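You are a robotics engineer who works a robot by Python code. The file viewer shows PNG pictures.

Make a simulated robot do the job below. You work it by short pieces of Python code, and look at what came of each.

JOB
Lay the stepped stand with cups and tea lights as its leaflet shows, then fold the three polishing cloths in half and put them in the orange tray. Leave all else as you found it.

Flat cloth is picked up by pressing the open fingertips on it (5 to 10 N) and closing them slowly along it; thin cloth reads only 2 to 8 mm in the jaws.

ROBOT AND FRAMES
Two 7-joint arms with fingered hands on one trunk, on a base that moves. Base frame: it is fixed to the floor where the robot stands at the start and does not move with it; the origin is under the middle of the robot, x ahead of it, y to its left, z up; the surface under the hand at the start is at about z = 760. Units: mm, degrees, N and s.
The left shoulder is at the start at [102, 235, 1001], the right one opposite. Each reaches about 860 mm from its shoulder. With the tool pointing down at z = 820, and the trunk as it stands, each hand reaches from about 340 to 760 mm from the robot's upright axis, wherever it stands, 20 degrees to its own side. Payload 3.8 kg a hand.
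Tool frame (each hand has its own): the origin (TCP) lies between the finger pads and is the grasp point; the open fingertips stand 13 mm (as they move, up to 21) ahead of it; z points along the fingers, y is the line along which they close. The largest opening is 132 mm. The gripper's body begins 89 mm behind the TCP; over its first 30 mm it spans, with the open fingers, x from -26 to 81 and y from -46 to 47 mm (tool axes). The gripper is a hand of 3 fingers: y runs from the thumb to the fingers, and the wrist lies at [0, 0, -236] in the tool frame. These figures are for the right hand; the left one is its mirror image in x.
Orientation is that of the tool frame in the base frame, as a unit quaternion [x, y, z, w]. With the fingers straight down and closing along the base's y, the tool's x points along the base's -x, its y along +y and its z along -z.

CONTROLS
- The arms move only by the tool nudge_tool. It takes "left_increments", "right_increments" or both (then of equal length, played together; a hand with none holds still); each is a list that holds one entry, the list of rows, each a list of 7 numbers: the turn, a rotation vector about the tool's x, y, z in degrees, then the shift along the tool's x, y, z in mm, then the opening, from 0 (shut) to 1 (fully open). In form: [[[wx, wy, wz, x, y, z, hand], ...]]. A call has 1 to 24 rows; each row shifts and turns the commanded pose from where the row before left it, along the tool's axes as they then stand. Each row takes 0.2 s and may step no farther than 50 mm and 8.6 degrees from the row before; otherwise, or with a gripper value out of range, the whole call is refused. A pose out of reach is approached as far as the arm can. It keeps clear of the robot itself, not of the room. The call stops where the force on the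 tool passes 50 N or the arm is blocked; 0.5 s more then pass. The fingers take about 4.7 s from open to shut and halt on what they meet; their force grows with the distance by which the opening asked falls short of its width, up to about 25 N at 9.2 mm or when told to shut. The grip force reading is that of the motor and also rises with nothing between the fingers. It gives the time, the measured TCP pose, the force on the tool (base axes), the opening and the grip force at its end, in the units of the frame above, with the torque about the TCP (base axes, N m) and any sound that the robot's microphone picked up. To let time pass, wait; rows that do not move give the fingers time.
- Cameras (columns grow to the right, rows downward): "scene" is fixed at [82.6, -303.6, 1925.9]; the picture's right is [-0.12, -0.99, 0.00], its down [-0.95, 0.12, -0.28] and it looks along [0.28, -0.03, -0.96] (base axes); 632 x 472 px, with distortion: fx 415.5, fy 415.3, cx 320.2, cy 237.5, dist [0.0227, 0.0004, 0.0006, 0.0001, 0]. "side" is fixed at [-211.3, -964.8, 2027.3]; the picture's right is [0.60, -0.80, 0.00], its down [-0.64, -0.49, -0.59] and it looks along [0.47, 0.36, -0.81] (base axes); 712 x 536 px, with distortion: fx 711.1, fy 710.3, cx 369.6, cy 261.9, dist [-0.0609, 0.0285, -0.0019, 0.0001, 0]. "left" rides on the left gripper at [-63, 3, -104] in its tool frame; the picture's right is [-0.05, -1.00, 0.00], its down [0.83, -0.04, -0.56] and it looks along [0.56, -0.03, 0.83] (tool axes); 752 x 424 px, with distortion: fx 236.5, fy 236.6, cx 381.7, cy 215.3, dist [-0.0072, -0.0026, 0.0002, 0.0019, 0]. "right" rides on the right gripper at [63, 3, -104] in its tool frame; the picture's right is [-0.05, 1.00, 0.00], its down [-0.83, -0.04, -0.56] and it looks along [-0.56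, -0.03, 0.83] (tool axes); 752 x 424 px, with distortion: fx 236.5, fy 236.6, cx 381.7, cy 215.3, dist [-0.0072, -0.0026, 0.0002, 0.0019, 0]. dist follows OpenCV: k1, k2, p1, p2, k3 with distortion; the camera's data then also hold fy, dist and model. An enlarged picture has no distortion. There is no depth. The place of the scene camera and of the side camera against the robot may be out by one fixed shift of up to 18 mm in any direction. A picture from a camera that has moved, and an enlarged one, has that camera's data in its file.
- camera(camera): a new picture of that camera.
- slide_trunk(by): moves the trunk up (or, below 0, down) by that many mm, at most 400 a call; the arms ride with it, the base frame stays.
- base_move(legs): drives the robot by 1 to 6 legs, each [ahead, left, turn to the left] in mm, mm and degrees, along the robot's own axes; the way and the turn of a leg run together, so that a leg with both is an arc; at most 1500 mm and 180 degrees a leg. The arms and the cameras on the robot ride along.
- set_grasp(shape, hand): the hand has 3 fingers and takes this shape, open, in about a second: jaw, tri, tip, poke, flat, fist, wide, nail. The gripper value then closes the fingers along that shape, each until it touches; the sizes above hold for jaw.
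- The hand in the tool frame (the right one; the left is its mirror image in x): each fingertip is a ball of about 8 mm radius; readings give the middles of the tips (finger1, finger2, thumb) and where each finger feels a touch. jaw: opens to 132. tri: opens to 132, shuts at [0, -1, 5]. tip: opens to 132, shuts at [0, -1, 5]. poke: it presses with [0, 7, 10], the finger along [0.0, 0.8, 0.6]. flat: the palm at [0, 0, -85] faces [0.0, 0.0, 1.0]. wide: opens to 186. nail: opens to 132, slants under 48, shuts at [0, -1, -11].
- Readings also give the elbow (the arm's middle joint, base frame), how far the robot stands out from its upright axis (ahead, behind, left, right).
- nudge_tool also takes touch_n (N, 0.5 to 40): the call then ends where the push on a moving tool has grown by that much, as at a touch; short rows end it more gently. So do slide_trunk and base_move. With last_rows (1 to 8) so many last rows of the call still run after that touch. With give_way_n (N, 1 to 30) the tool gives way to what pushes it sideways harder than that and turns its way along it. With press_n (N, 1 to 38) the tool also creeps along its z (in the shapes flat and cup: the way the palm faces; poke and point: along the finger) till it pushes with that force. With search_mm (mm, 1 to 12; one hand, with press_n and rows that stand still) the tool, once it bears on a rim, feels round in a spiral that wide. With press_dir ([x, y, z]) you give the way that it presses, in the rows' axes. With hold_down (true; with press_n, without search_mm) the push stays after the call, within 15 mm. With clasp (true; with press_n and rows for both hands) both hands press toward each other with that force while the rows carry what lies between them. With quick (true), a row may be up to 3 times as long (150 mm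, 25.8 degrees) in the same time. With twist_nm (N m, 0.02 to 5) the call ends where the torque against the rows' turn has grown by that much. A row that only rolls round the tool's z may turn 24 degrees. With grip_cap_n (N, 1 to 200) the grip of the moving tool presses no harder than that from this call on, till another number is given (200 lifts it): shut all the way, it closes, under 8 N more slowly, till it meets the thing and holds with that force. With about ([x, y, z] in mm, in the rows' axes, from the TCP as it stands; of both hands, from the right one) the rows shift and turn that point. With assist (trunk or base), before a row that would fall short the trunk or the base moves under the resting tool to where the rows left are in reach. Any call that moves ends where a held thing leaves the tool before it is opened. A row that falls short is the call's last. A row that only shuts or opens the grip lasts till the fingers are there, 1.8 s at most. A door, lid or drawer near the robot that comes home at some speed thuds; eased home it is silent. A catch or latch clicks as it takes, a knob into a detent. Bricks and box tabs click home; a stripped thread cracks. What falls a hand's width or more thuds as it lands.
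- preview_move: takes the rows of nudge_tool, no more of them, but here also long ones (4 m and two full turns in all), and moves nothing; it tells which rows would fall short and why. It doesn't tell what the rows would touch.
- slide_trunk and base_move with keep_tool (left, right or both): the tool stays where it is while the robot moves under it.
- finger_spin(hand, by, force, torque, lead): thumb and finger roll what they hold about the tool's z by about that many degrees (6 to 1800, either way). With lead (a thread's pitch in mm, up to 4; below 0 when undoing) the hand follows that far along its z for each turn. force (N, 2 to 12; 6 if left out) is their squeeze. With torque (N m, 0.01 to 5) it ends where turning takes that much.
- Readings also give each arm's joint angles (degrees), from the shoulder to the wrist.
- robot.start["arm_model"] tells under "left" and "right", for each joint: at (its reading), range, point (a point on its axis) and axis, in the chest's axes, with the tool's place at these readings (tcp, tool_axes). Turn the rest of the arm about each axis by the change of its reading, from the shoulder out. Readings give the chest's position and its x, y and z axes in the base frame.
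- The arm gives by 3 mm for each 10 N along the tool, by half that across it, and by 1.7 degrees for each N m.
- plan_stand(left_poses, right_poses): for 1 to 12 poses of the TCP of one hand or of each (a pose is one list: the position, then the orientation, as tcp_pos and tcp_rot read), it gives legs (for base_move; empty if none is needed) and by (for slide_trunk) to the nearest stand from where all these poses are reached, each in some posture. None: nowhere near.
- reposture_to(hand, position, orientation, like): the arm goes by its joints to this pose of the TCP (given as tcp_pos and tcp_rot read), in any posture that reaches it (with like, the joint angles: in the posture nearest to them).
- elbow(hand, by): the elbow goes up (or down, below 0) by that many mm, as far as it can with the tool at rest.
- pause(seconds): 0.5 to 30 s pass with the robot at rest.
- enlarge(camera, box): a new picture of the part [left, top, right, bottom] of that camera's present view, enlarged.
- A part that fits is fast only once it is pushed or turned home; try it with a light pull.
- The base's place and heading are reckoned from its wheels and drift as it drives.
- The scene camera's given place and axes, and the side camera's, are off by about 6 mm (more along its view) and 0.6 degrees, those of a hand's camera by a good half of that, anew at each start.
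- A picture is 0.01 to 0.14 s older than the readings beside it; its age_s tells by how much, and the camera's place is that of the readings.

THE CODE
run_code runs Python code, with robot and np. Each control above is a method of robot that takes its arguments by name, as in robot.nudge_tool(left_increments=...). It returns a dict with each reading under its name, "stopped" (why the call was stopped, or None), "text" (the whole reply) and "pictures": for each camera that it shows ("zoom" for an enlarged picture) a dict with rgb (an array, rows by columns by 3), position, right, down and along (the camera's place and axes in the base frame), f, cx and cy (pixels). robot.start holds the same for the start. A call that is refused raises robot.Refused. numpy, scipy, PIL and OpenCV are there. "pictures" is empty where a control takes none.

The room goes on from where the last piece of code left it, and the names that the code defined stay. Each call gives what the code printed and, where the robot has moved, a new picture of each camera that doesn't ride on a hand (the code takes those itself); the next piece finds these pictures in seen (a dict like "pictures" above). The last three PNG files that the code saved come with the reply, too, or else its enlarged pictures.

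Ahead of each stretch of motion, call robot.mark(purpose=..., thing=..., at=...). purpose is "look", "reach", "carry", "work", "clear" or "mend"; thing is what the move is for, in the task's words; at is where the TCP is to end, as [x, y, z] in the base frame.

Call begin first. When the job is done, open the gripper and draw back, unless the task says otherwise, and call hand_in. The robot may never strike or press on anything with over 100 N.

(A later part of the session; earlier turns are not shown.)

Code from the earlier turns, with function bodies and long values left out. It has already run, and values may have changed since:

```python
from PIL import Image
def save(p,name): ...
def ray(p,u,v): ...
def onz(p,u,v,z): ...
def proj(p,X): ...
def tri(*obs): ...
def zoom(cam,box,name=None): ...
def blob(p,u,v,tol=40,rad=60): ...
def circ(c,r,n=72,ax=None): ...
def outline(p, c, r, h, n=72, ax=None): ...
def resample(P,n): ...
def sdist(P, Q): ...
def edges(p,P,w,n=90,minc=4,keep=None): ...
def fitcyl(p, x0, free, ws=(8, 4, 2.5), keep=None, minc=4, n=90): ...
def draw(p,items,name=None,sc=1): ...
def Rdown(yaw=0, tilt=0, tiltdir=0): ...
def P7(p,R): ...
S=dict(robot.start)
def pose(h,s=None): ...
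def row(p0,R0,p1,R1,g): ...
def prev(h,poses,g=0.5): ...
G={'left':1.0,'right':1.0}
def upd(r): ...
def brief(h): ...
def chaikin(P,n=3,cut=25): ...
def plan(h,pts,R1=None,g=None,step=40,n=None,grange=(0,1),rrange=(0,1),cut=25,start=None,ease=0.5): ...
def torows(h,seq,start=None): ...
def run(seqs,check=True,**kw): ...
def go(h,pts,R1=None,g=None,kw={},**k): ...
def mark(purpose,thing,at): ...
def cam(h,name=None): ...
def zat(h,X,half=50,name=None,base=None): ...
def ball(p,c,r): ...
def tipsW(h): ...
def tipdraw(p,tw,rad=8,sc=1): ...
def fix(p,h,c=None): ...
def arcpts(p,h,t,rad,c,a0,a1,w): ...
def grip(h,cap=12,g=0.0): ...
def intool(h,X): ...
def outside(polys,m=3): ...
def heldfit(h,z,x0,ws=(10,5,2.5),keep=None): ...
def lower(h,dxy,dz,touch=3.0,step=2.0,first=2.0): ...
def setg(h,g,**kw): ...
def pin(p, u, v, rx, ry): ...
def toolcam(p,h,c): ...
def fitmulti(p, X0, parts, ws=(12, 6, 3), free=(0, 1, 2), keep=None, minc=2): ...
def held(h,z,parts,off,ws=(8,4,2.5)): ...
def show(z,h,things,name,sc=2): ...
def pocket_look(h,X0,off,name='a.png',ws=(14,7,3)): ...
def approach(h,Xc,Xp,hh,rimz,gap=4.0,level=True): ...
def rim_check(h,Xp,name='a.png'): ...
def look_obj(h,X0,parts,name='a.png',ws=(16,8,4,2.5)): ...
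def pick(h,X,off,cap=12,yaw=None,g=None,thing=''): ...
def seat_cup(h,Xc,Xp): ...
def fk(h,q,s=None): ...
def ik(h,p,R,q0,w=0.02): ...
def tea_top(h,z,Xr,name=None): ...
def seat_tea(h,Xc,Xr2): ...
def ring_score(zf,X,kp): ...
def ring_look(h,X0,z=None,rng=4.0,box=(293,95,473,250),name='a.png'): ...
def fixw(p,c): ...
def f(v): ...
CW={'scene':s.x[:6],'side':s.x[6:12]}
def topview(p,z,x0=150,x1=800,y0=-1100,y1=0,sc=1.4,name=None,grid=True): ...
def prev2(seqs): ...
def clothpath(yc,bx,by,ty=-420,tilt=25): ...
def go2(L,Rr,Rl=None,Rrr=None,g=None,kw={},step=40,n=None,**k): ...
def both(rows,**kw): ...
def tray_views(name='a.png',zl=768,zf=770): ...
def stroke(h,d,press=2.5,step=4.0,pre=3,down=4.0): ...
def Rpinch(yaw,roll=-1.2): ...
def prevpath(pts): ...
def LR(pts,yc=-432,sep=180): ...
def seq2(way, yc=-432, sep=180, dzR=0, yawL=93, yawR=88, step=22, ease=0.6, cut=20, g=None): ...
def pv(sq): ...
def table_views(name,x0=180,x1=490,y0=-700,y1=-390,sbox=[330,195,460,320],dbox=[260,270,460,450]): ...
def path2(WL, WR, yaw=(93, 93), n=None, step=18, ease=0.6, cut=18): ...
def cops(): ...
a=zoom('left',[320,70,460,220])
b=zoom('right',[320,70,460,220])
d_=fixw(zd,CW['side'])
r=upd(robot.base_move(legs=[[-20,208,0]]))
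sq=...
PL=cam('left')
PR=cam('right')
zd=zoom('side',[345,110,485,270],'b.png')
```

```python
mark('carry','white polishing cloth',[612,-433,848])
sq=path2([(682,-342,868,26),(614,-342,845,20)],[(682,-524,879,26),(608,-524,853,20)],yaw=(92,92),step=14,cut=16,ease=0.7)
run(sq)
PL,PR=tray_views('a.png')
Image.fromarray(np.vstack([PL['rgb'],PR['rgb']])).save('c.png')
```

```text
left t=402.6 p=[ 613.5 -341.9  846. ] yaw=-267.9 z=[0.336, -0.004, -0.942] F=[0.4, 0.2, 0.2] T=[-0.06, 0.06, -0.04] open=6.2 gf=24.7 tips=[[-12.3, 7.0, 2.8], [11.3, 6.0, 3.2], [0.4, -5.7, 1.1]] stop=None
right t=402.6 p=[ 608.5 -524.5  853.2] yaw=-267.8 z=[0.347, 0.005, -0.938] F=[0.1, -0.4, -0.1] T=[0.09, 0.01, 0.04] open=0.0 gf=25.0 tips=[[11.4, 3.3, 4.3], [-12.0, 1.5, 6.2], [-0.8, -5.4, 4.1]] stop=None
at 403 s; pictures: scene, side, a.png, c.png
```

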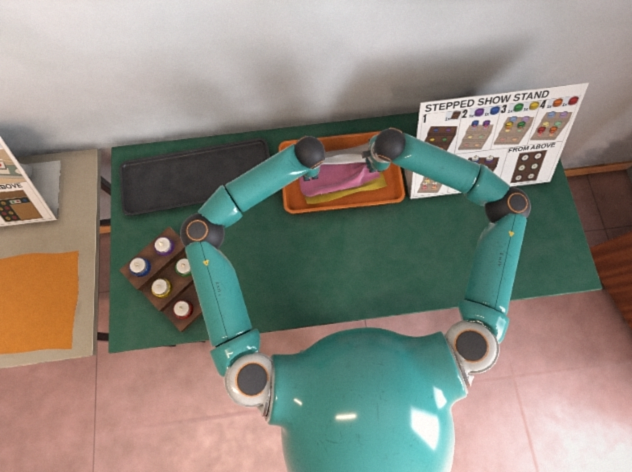

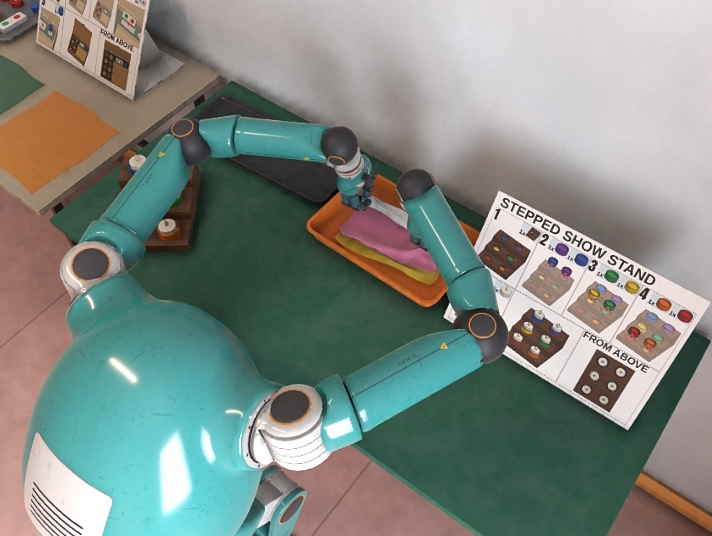

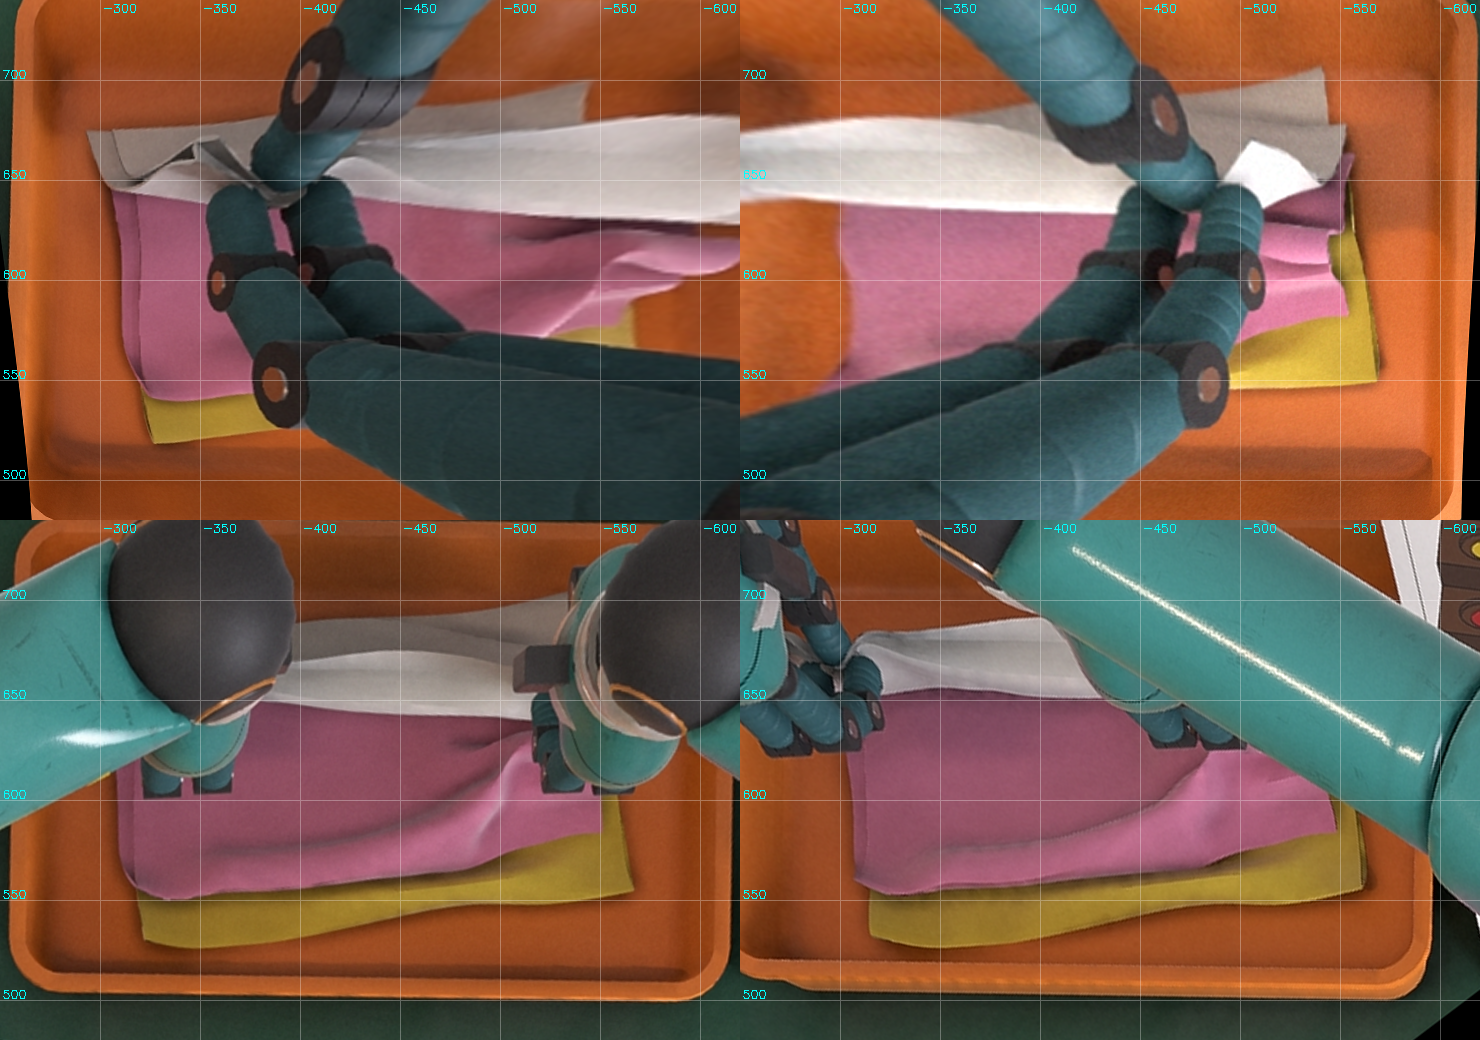

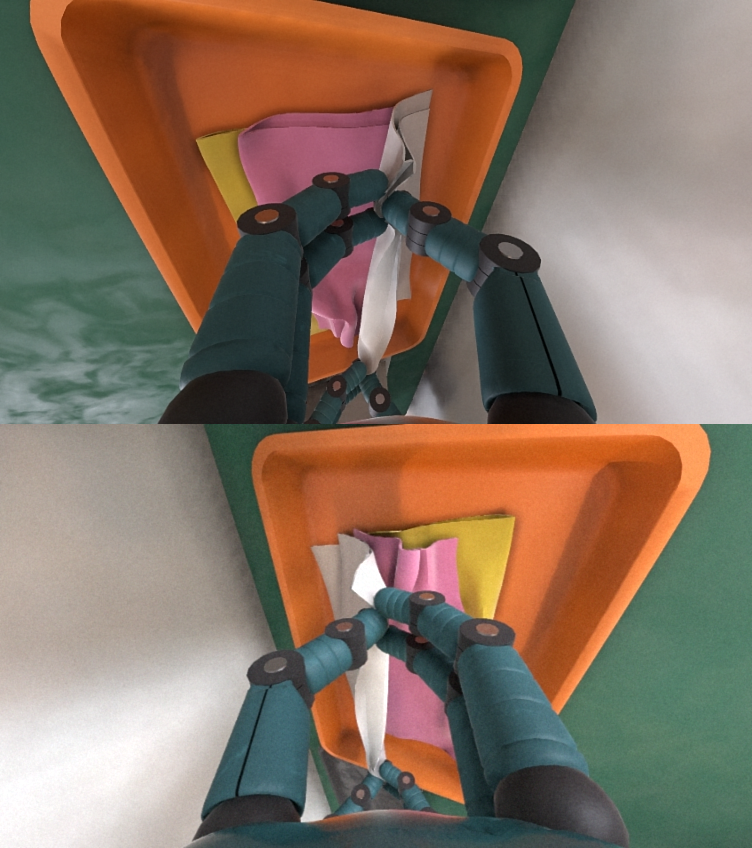

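```python
mark('carry','white polishing cloth',[578,-433,803])
sq=path2([(592,-342,826,19),(580,-342,801,17)],[(588,-524,836,6),(572,-524,805,-8)],yaw=(92,92),n=10,cut=12,ease=0.6)
print(pv(sq))
run(sq)
PL,PR=tray_views('a.png')
Image.fromarray(np.vstack([PL['rgb'],PR['rgb']])).save('c.png')
```

```text
(10, 'every row is in reach\n')
left t=405.0 p=[ 580.5 -342.1  801.7] yaw=-267.9 z=[0.296, -0.001, -0.955] F=[0.6, -0.3, 0.4] T=[-0.02, 0.11, -0.02] open=6.2 gf=24.4 tips=[[-12.3, 7.0, 2.8], [11.3, 6.0, 3.2], [0.4, -5.7, 1.1]] stop=None
right t=405.0 p=[ 571.6 -523.9  805.1] yaw=-267.9 z=[-0.145, -0.004, -0.989] F=[0.6, 0.0, 0.6] T=[0.07, 0.04, 0.01] open=0.0 gf=25.0 tips=[[11.9, 3.0, 4.8], [-12.0, 1.5, 6.2], [-0.3, -6.5, 4.0]] stop=None
at 405 s; pictures: scene, side, a.png, c.png
```

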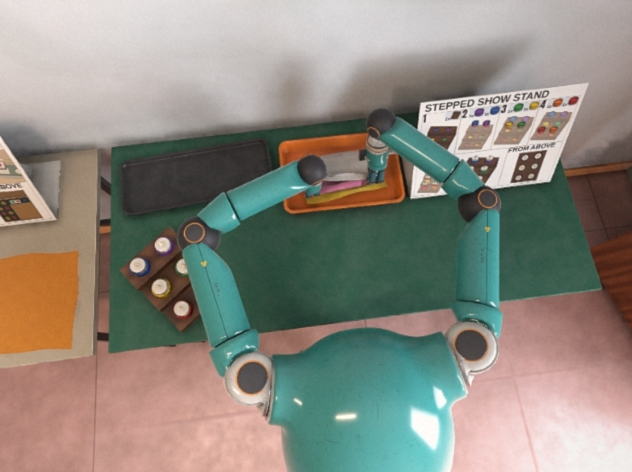

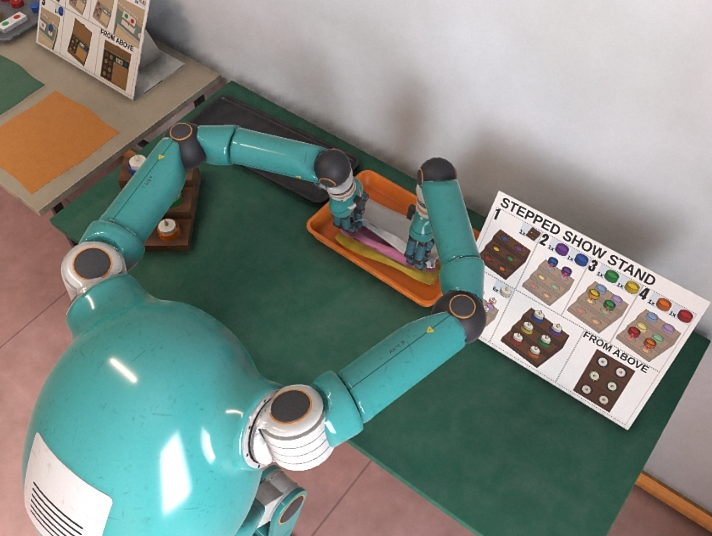

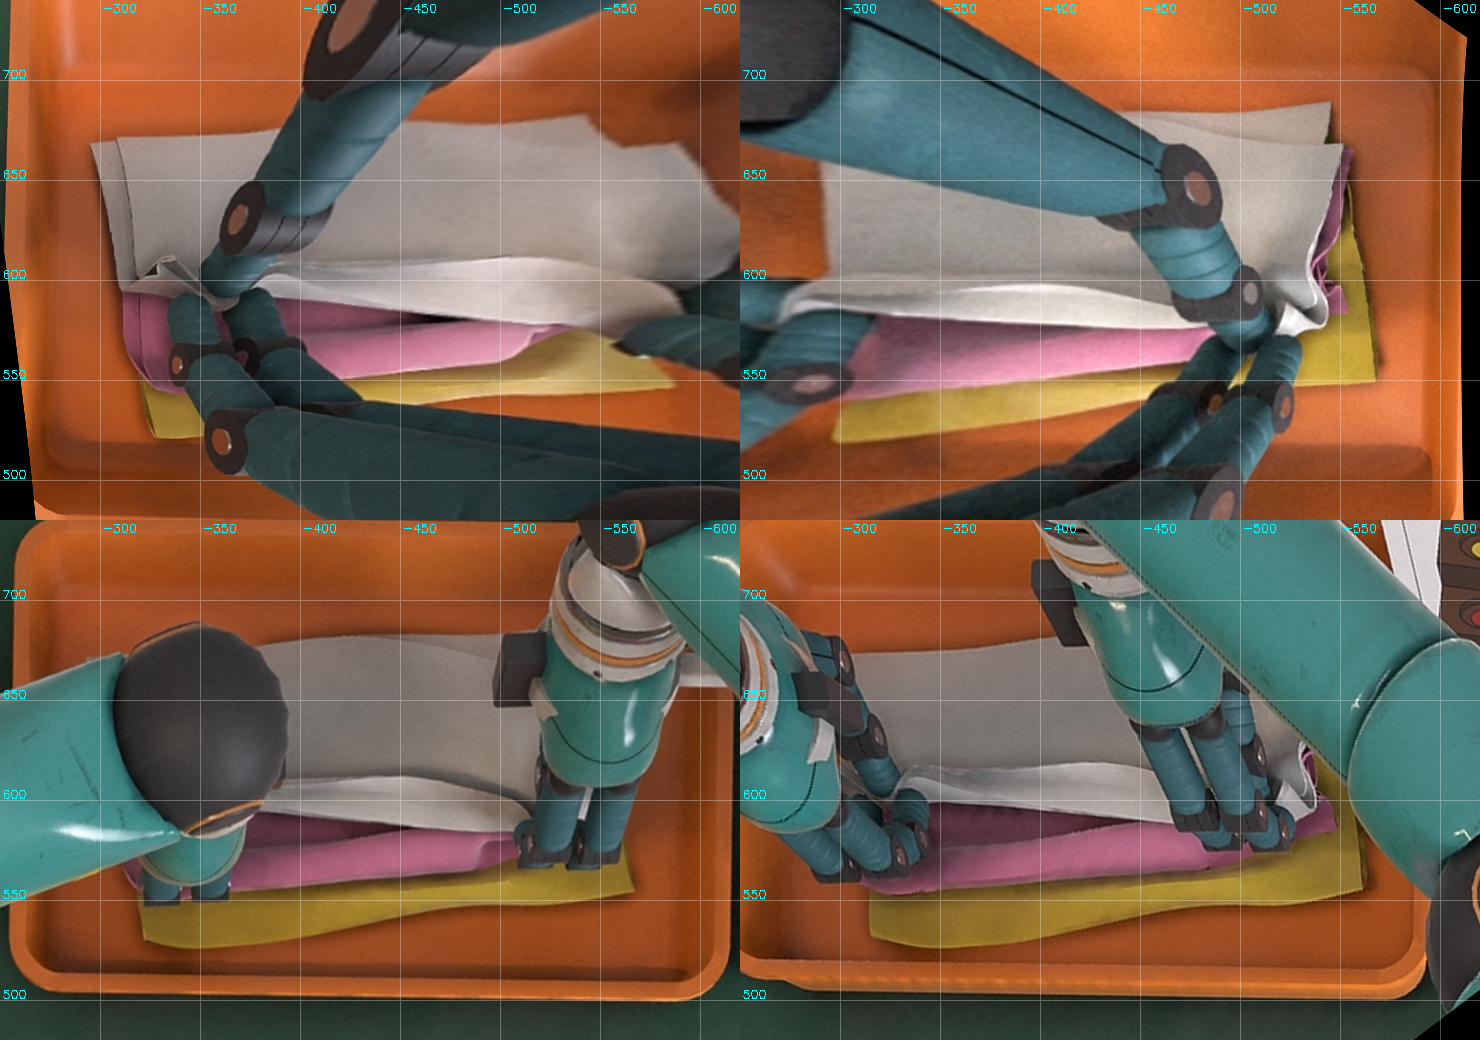

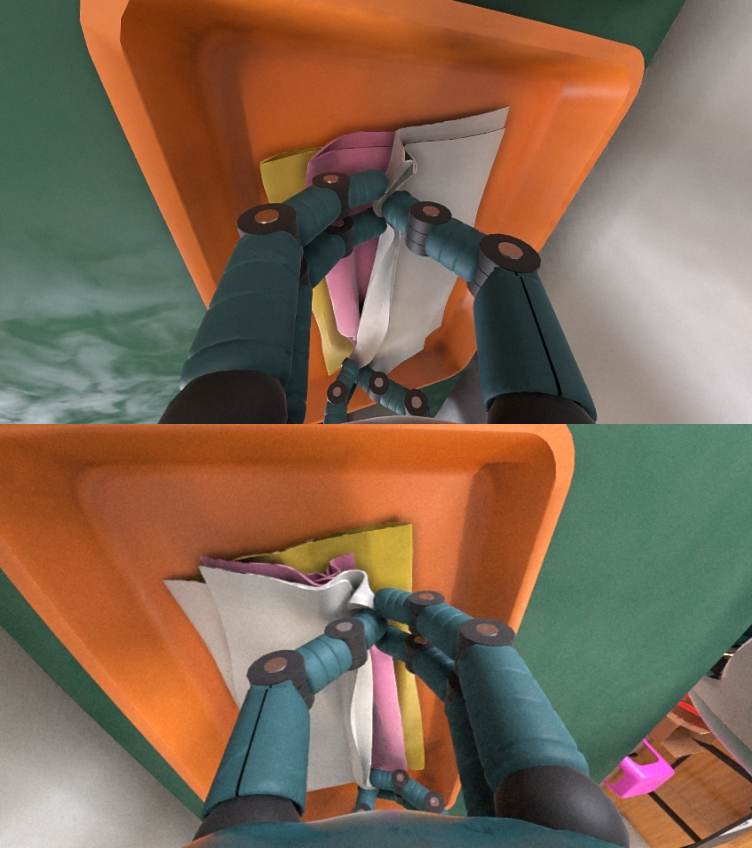

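```python
import inspect
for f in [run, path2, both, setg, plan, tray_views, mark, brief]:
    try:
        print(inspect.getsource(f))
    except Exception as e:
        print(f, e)
print(pose('left'), pose('right'), G)
tray_views('w_now')
```

```text
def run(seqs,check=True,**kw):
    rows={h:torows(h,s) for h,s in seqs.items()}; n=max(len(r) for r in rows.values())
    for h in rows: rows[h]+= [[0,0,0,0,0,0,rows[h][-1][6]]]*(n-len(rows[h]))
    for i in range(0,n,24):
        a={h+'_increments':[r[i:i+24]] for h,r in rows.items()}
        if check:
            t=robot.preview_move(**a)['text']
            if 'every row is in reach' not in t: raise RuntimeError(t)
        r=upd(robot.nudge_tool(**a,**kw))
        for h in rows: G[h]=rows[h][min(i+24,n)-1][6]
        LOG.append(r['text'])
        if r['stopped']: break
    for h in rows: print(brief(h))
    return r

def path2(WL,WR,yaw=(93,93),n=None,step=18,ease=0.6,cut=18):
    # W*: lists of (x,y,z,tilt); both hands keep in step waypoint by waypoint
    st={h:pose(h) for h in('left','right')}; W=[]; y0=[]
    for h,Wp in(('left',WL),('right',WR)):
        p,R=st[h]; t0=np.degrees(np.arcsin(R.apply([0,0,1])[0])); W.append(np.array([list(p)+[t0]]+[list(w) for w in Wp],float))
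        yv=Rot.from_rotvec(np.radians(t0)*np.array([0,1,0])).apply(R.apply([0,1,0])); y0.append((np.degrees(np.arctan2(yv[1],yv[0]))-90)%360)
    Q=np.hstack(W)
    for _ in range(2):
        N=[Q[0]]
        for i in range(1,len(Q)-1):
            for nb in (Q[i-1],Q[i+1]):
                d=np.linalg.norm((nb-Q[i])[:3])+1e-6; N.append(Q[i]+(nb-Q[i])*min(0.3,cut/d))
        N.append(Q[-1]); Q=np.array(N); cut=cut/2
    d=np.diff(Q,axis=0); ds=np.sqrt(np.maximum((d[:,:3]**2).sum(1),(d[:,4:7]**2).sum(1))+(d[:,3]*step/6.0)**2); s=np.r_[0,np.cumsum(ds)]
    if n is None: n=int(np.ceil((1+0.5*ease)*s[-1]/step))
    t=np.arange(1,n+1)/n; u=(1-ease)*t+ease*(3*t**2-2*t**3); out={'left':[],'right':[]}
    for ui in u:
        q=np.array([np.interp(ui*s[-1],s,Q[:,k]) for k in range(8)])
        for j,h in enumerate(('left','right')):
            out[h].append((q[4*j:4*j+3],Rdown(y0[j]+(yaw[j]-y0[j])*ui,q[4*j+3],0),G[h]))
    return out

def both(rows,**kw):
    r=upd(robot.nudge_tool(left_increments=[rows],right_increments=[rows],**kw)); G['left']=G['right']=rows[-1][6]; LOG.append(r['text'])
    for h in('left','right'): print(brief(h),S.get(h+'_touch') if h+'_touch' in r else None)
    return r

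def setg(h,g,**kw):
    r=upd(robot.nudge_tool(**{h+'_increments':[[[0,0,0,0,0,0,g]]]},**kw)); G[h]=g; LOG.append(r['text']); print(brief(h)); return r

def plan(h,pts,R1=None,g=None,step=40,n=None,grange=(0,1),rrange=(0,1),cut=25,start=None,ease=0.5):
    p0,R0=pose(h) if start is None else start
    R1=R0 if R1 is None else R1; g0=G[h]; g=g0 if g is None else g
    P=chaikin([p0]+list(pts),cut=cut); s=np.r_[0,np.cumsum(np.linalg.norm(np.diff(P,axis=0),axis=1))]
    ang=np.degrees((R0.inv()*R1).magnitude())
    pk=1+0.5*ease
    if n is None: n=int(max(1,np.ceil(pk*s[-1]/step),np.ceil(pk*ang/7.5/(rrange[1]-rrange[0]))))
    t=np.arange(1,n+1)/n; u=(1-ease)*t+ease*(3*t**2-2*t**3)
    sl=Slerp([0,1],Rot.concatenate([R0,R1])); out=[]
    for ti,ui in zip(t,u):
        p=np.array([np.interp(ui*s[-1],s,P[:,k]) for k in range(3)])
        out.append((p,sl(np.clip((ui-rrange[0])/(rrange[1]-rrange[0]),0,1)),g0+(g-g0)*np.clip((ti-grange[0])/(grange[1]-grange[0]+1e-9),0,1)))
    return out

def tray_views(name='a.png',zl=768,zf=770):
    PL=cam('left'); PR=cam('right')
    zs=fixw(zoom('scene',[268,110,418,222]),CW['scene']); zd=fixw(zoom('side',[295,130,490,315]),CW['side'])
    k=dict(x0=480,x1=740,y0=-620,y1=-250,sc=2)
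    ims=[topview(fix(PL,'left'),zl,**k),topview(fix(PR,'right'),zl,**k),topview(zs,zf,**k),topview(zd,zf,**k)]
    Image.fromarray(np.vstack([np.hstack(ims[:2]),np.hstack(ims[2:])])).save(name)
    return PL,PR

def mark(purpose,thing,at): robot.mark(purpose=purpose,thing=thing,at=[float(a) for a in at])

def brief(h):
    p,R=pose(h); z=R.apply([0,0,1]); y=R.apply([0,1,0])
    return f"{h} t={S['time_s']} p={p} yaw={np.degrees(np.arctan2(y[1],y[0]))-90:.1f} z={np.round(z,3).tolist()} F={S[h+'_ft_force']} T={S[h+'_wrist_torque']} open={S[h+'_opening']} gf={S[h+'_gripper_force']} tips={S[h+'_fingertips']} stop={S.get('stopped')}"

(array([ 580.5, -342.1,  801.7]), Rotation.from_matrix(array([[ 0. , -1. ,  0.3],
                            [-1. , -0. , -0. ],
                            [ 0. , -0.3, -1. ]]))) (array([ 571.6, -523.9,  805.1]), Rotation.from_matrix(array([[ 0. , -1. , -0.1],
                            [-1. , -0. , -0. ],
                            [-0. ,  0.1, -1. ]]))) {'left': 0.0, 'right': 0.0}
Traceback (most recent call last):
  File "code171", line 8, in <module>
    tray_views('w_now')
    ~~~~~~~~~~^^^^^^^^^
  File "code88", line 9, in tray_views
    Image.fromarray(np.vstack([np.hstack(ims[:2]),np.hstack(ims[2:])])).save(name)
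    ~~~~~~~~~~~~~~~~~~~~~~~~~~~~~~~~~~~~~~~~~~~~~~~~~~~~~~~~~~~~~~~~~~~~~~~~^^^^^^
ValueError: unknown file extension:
at 405 s; pictures: 1000_zoom.png, 1001_zoom.png
```

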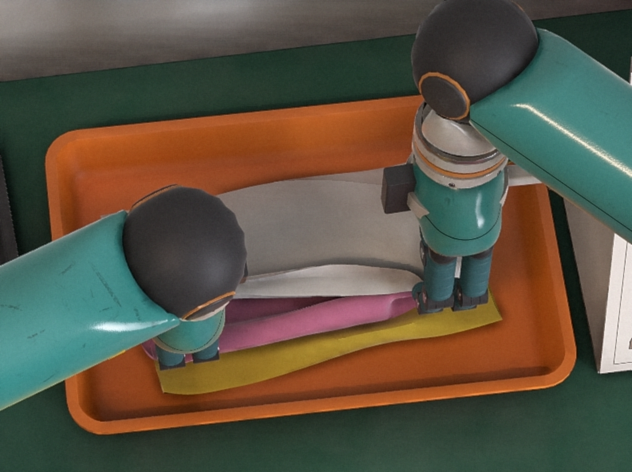

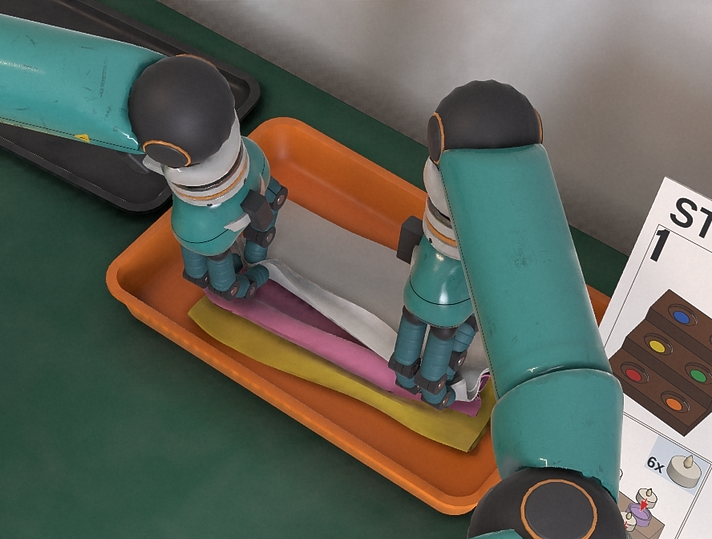

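```python
PL,PR=tray_views('w_now.png')
Image.fromarray(np.vstack([PL['rgb'],PR['rgb']])).resize((1128,1272),Image.LANCZOS).save('w_hand.png')
print(brief('left'));print(brief('right'))
```

```text
left t=405.0 p=[ 580.5 -342.1  801.7] yaw=-267.9 z=[0.296, -0.001, -0.955] F=[0.6, -0.3, 0.4] T=[-0.02, 0.11, -0.02] open=6.2 gf=24.4 tips=[[-12.3, 7.0, 2.8], [11.3, 6.0, 3.2], [0.4, -5.7, 1.1]] stop=None
right t=405.0 p=[ 571.6 -523.9  805.1] yaw=-267.9 z=[-0.145, -0.004, -0.989] F=[0.6, 0.0, 0.6] T=[0.07, 0.04, 0.01] open=0.0 gf=25.0 tips=[[11.9, 3.0, 4.8], [-12.0, 1.5, 6.2], [-0.3, -6.5, 4.0]] stop=None
at 405 s; pictures: w_now.png, w_hand.png
```

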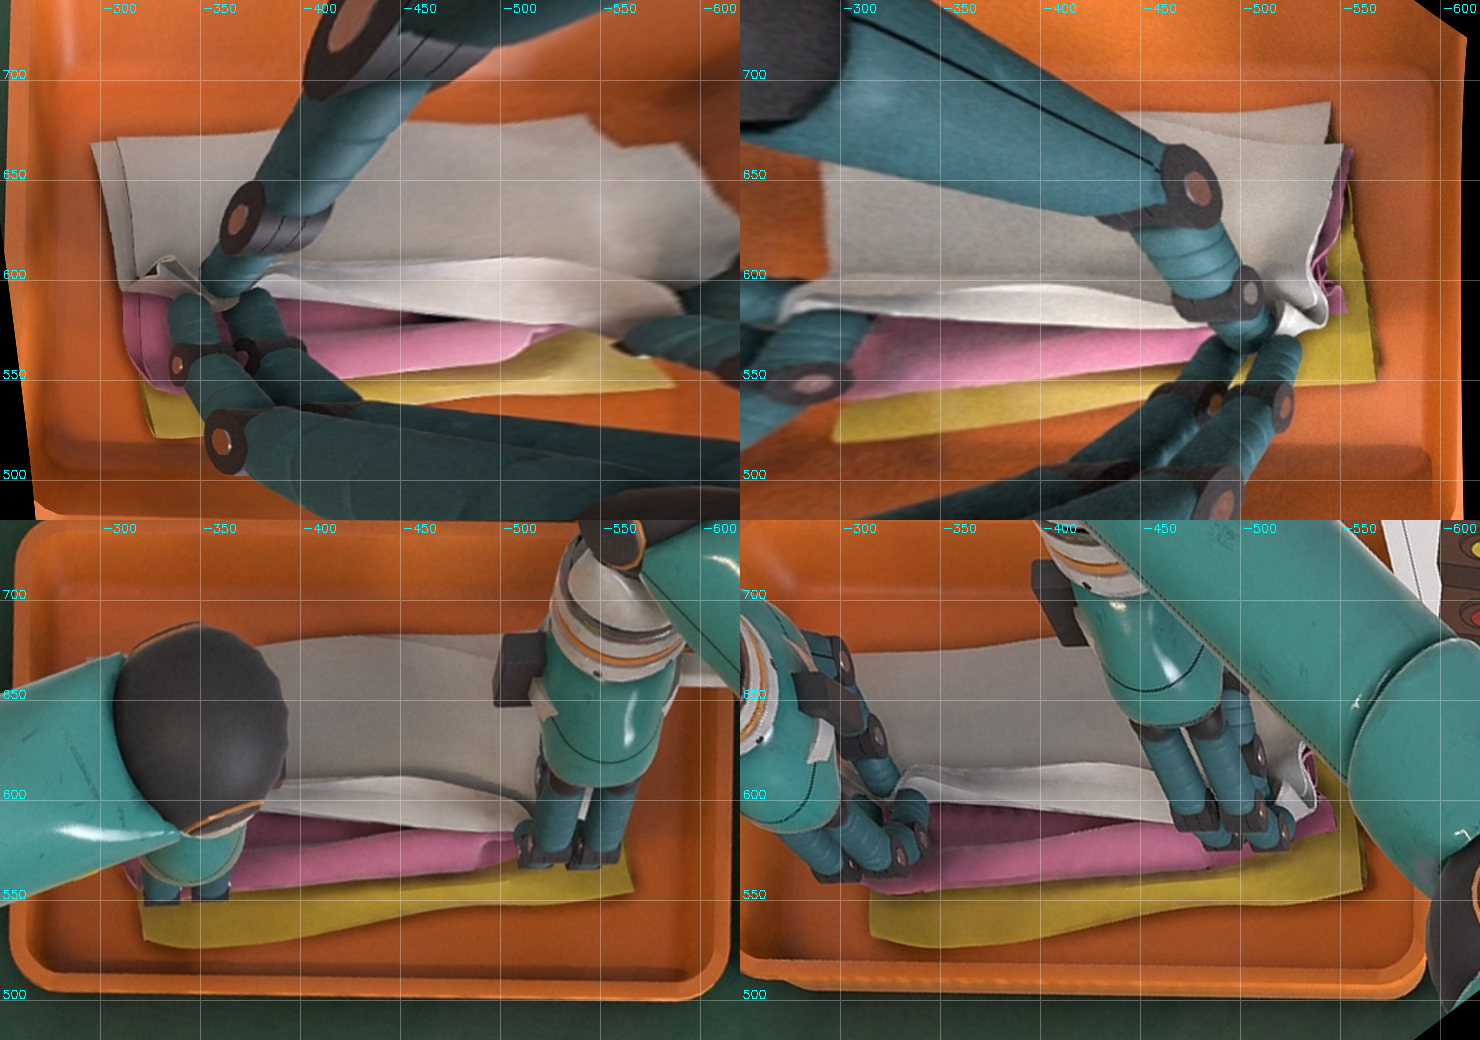

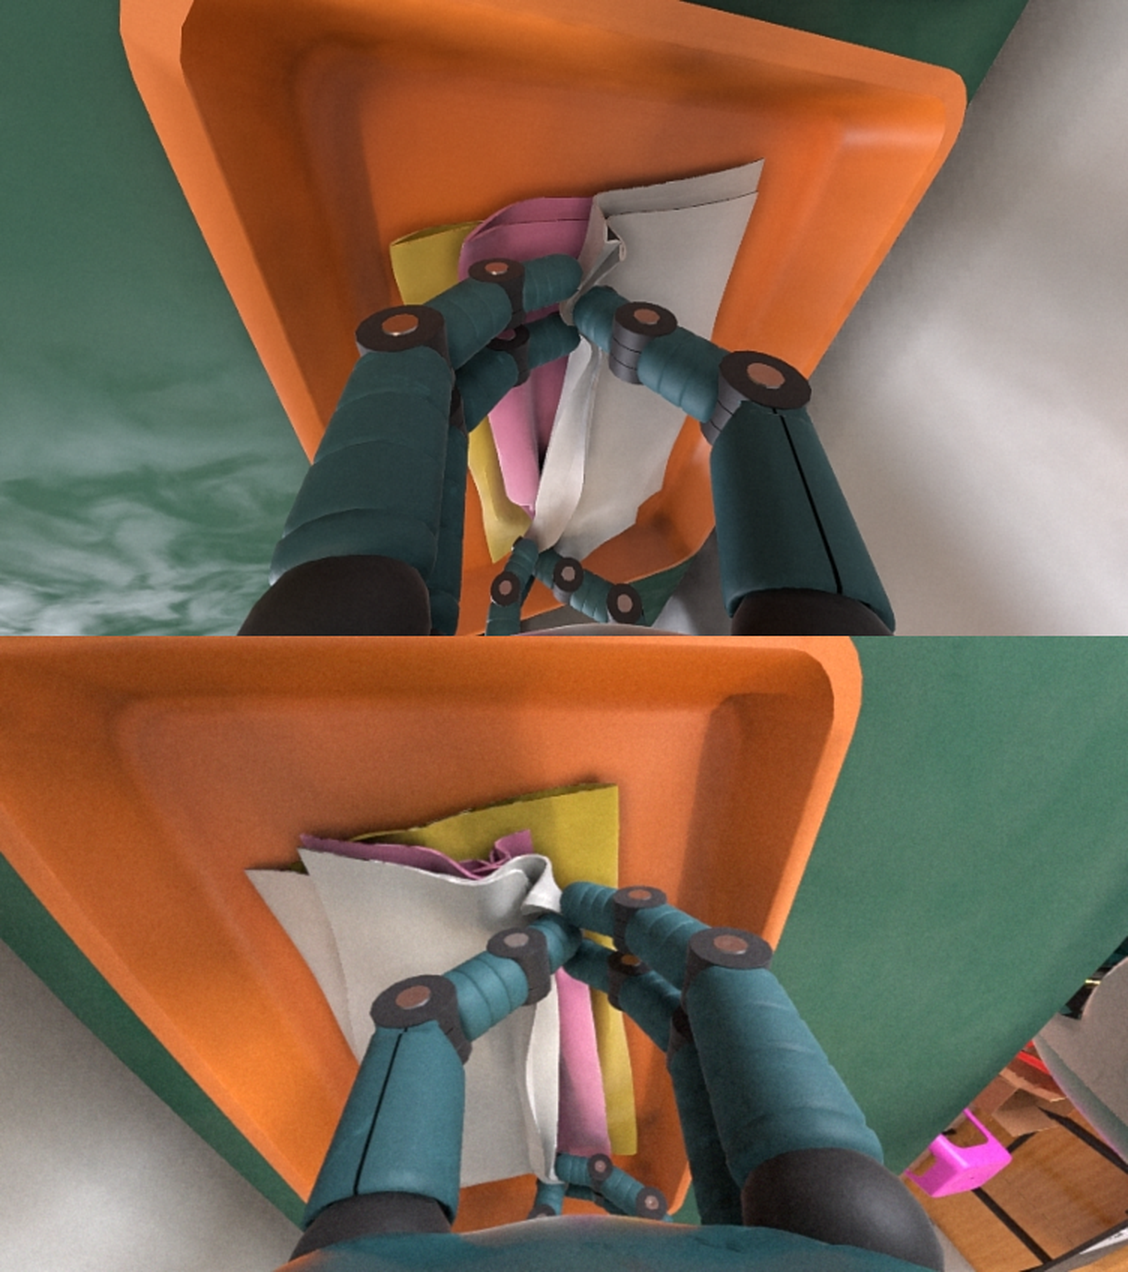

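```python
mark('clear','white polishing cloth',[560,-342,803])
pL,RL=pose('left'); pR,RR=pose('right')
n=8
u=np.array([0.02,0.08,0.2,0.38,0.58,0.77,0.92,1.0])
sq={'left':[],'right':[]}
for ui in u:
    sq['left'].append((pL+ui*np.array([-22,0,0.5]),Rdown(92,17.2-ui*15,0),0.2))
    sq['right'].append((pR+ui*np.array([-13,0,0]),Rdown(92,-8.3,0),0.2))
r=run(sq)
PL,PR=tray_views('w_rel.png')
Image.fromarray(np.vstack([PL['rgb'],PR['rgb']])).resize((1128,1272),Image.LANCZOS).save('w_hand.png')
```

```text
left t=406.9 p=[ 558.3 -341.9  801.7] yaw=-268.1 z=[0.037, 0.001, -0.999] F=[0.5, 0.3, 0.3] T=[-0.04, 0.07, 0.0] open=26.6 gf=0.0 tips=[[-12.0, 21.9, 5.4], [11.9, 21.8, 5.6], [-0.5, -22.5, 4.3]] stop=None
right t=406.9 p=[ 559.3 -524.1  805.2] yaw=-267.9 z=[-0.145, -0.004, -0.989] F=[0.4, -0.1, -0.3] T=[0.02, 0.07, 0.01] open=26.9 gf=0.1 tips=[[12.3, 22.5, 4.4], [-11.9, 20.4, 4.9], [0.2, -23.6, 4.2]] stop=None
at 407 s; pictures: scene, side, w_rel.png, w_hand.png
```

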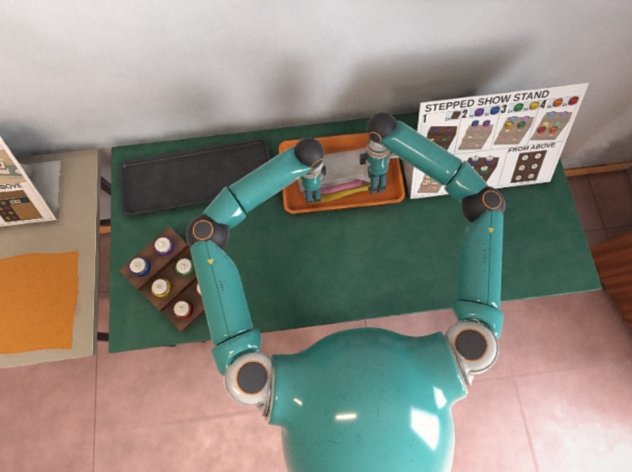

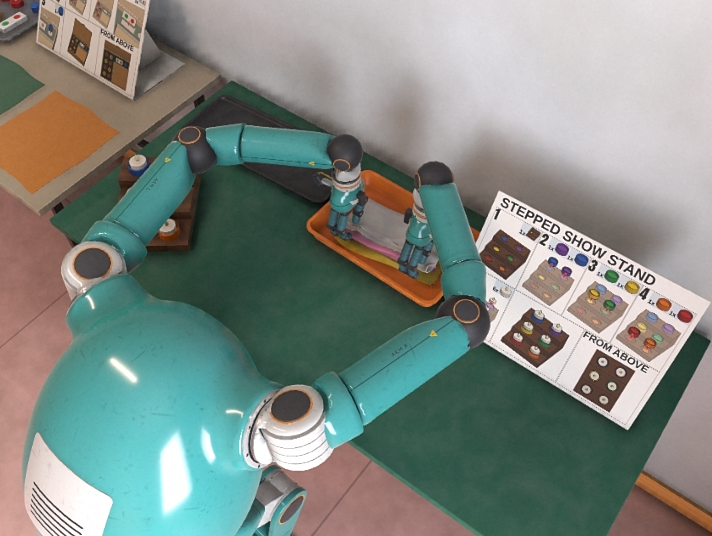

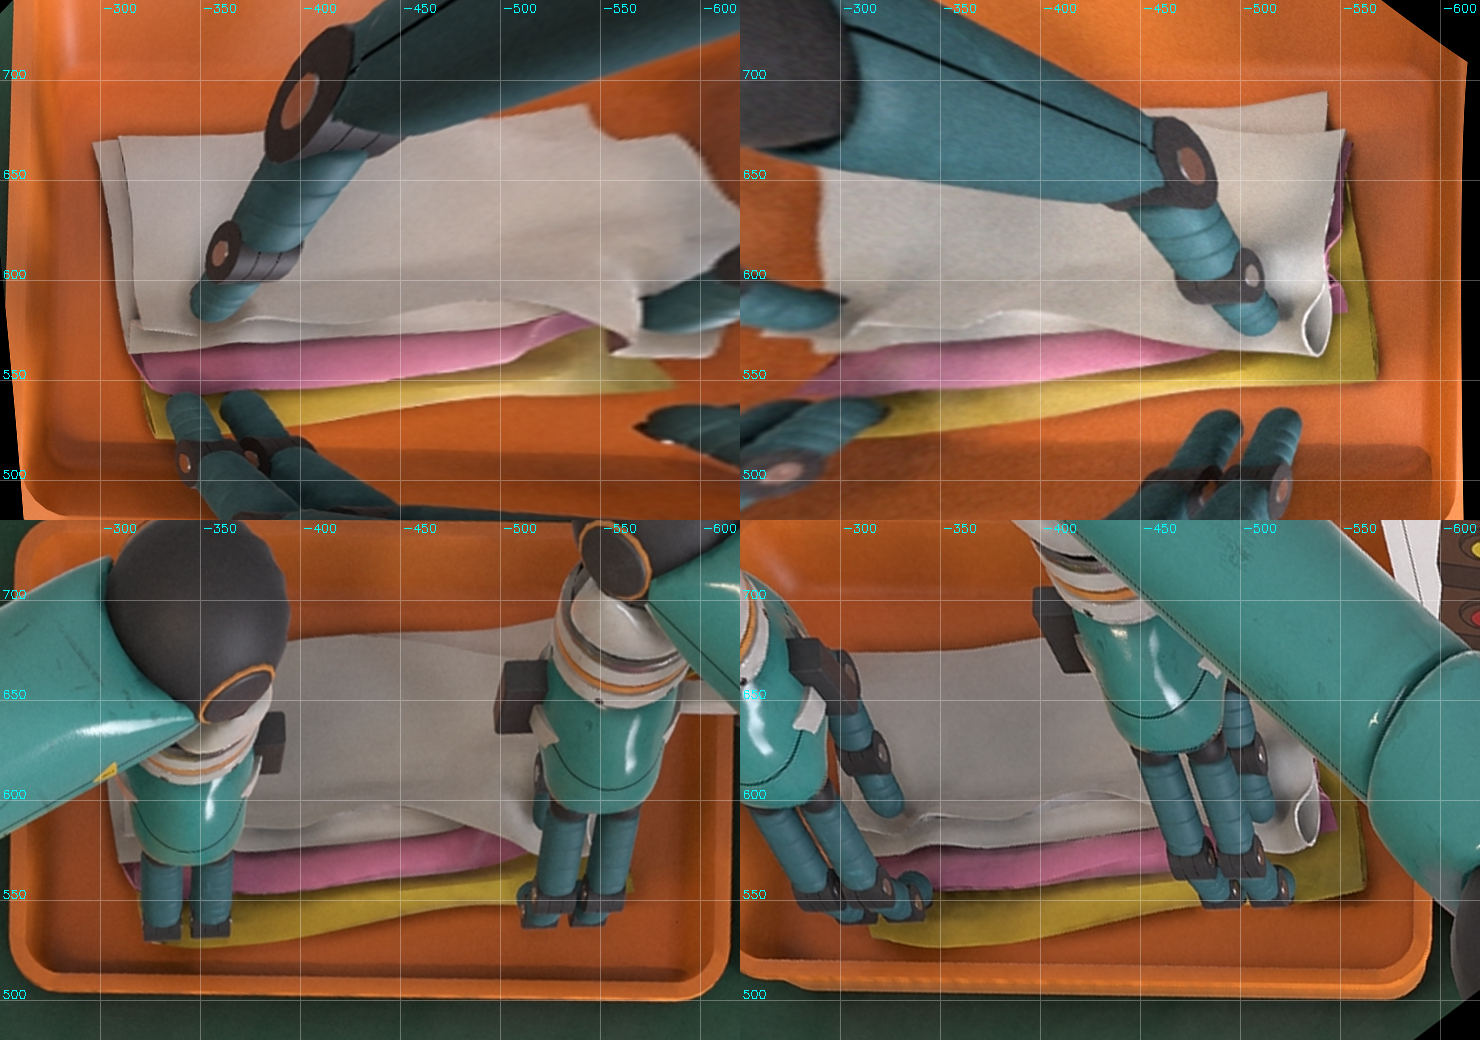

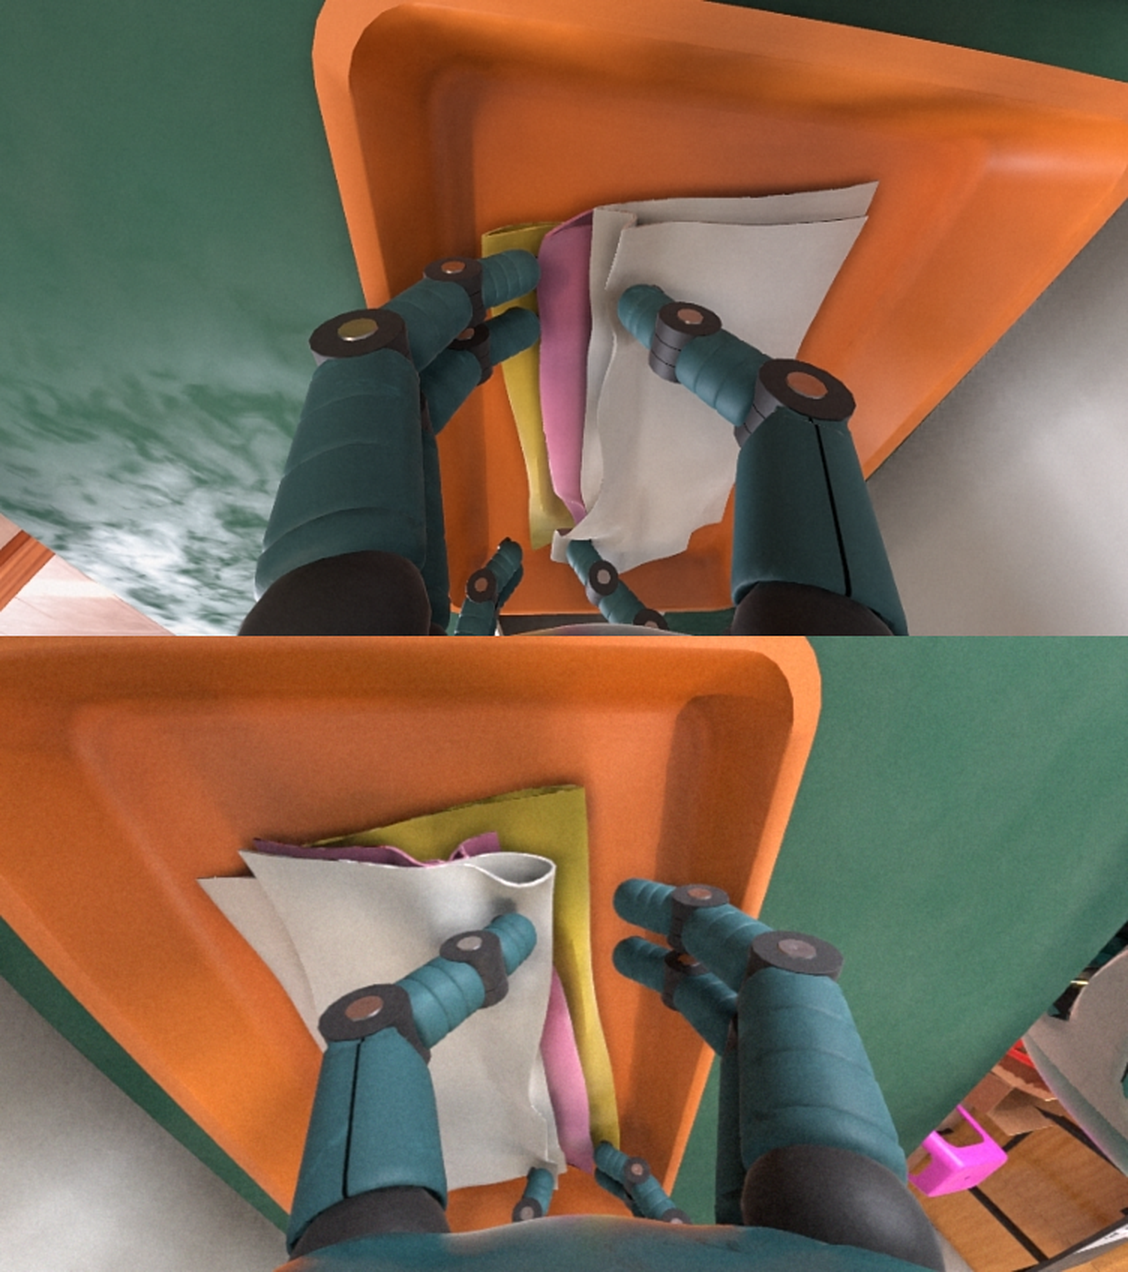

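```python
mark('clear','white polishing cloth',[555,-342,870])
sq={'left':plan('left',[np.array([556,-342,870.])],Rdown(92,2,0),g=0.4,n=5,grange=(0.3,1)),
    'right':plan('right',[np.array([556,-522,870.])],Rdown(92,-2,0),g=0.4,n=5,grange=(0.3,1))}
r=run(sq)
PL,PR=tray_views('w_up.png',zl=774)
Image.fromarray(np.vstack([PL['rgb'],PR['rgb']])).resize((1128,1272),Image.LANCZOS).save('w_hand.png')
```

```text
left t=408.5 p=[ 555.9 -341.7  870.5] yaw=-268.1 z=[0.033, -0.001, -0.999] F=[0.4, 0.2, 0.1] T=[-0.04, 0.05, -0.02] open=51.5 gf=0.1 tips=[[-11.5, 34.4, 4.6], [11.9, 34.4, 6.4], [-0.1, -34.4, 4.2]] stop=None
right t=408.5 p=[ 554.7 -522.8  870.6] yaw=-268.0 z=[-0.03, 0.007, -1.0] F=[0.5, 0.1, -0.6] T=[0.0, 0.09, 0.01] open=51.5 gf=0.1 tips=[[12.0, 34.1, 5.0], [-12.3, 34.4, 4.5], [-0.4, -35.0, 3.5]] stop=None
at 408 s; pictures: scene, side, w_up.png, w_hand.png
```

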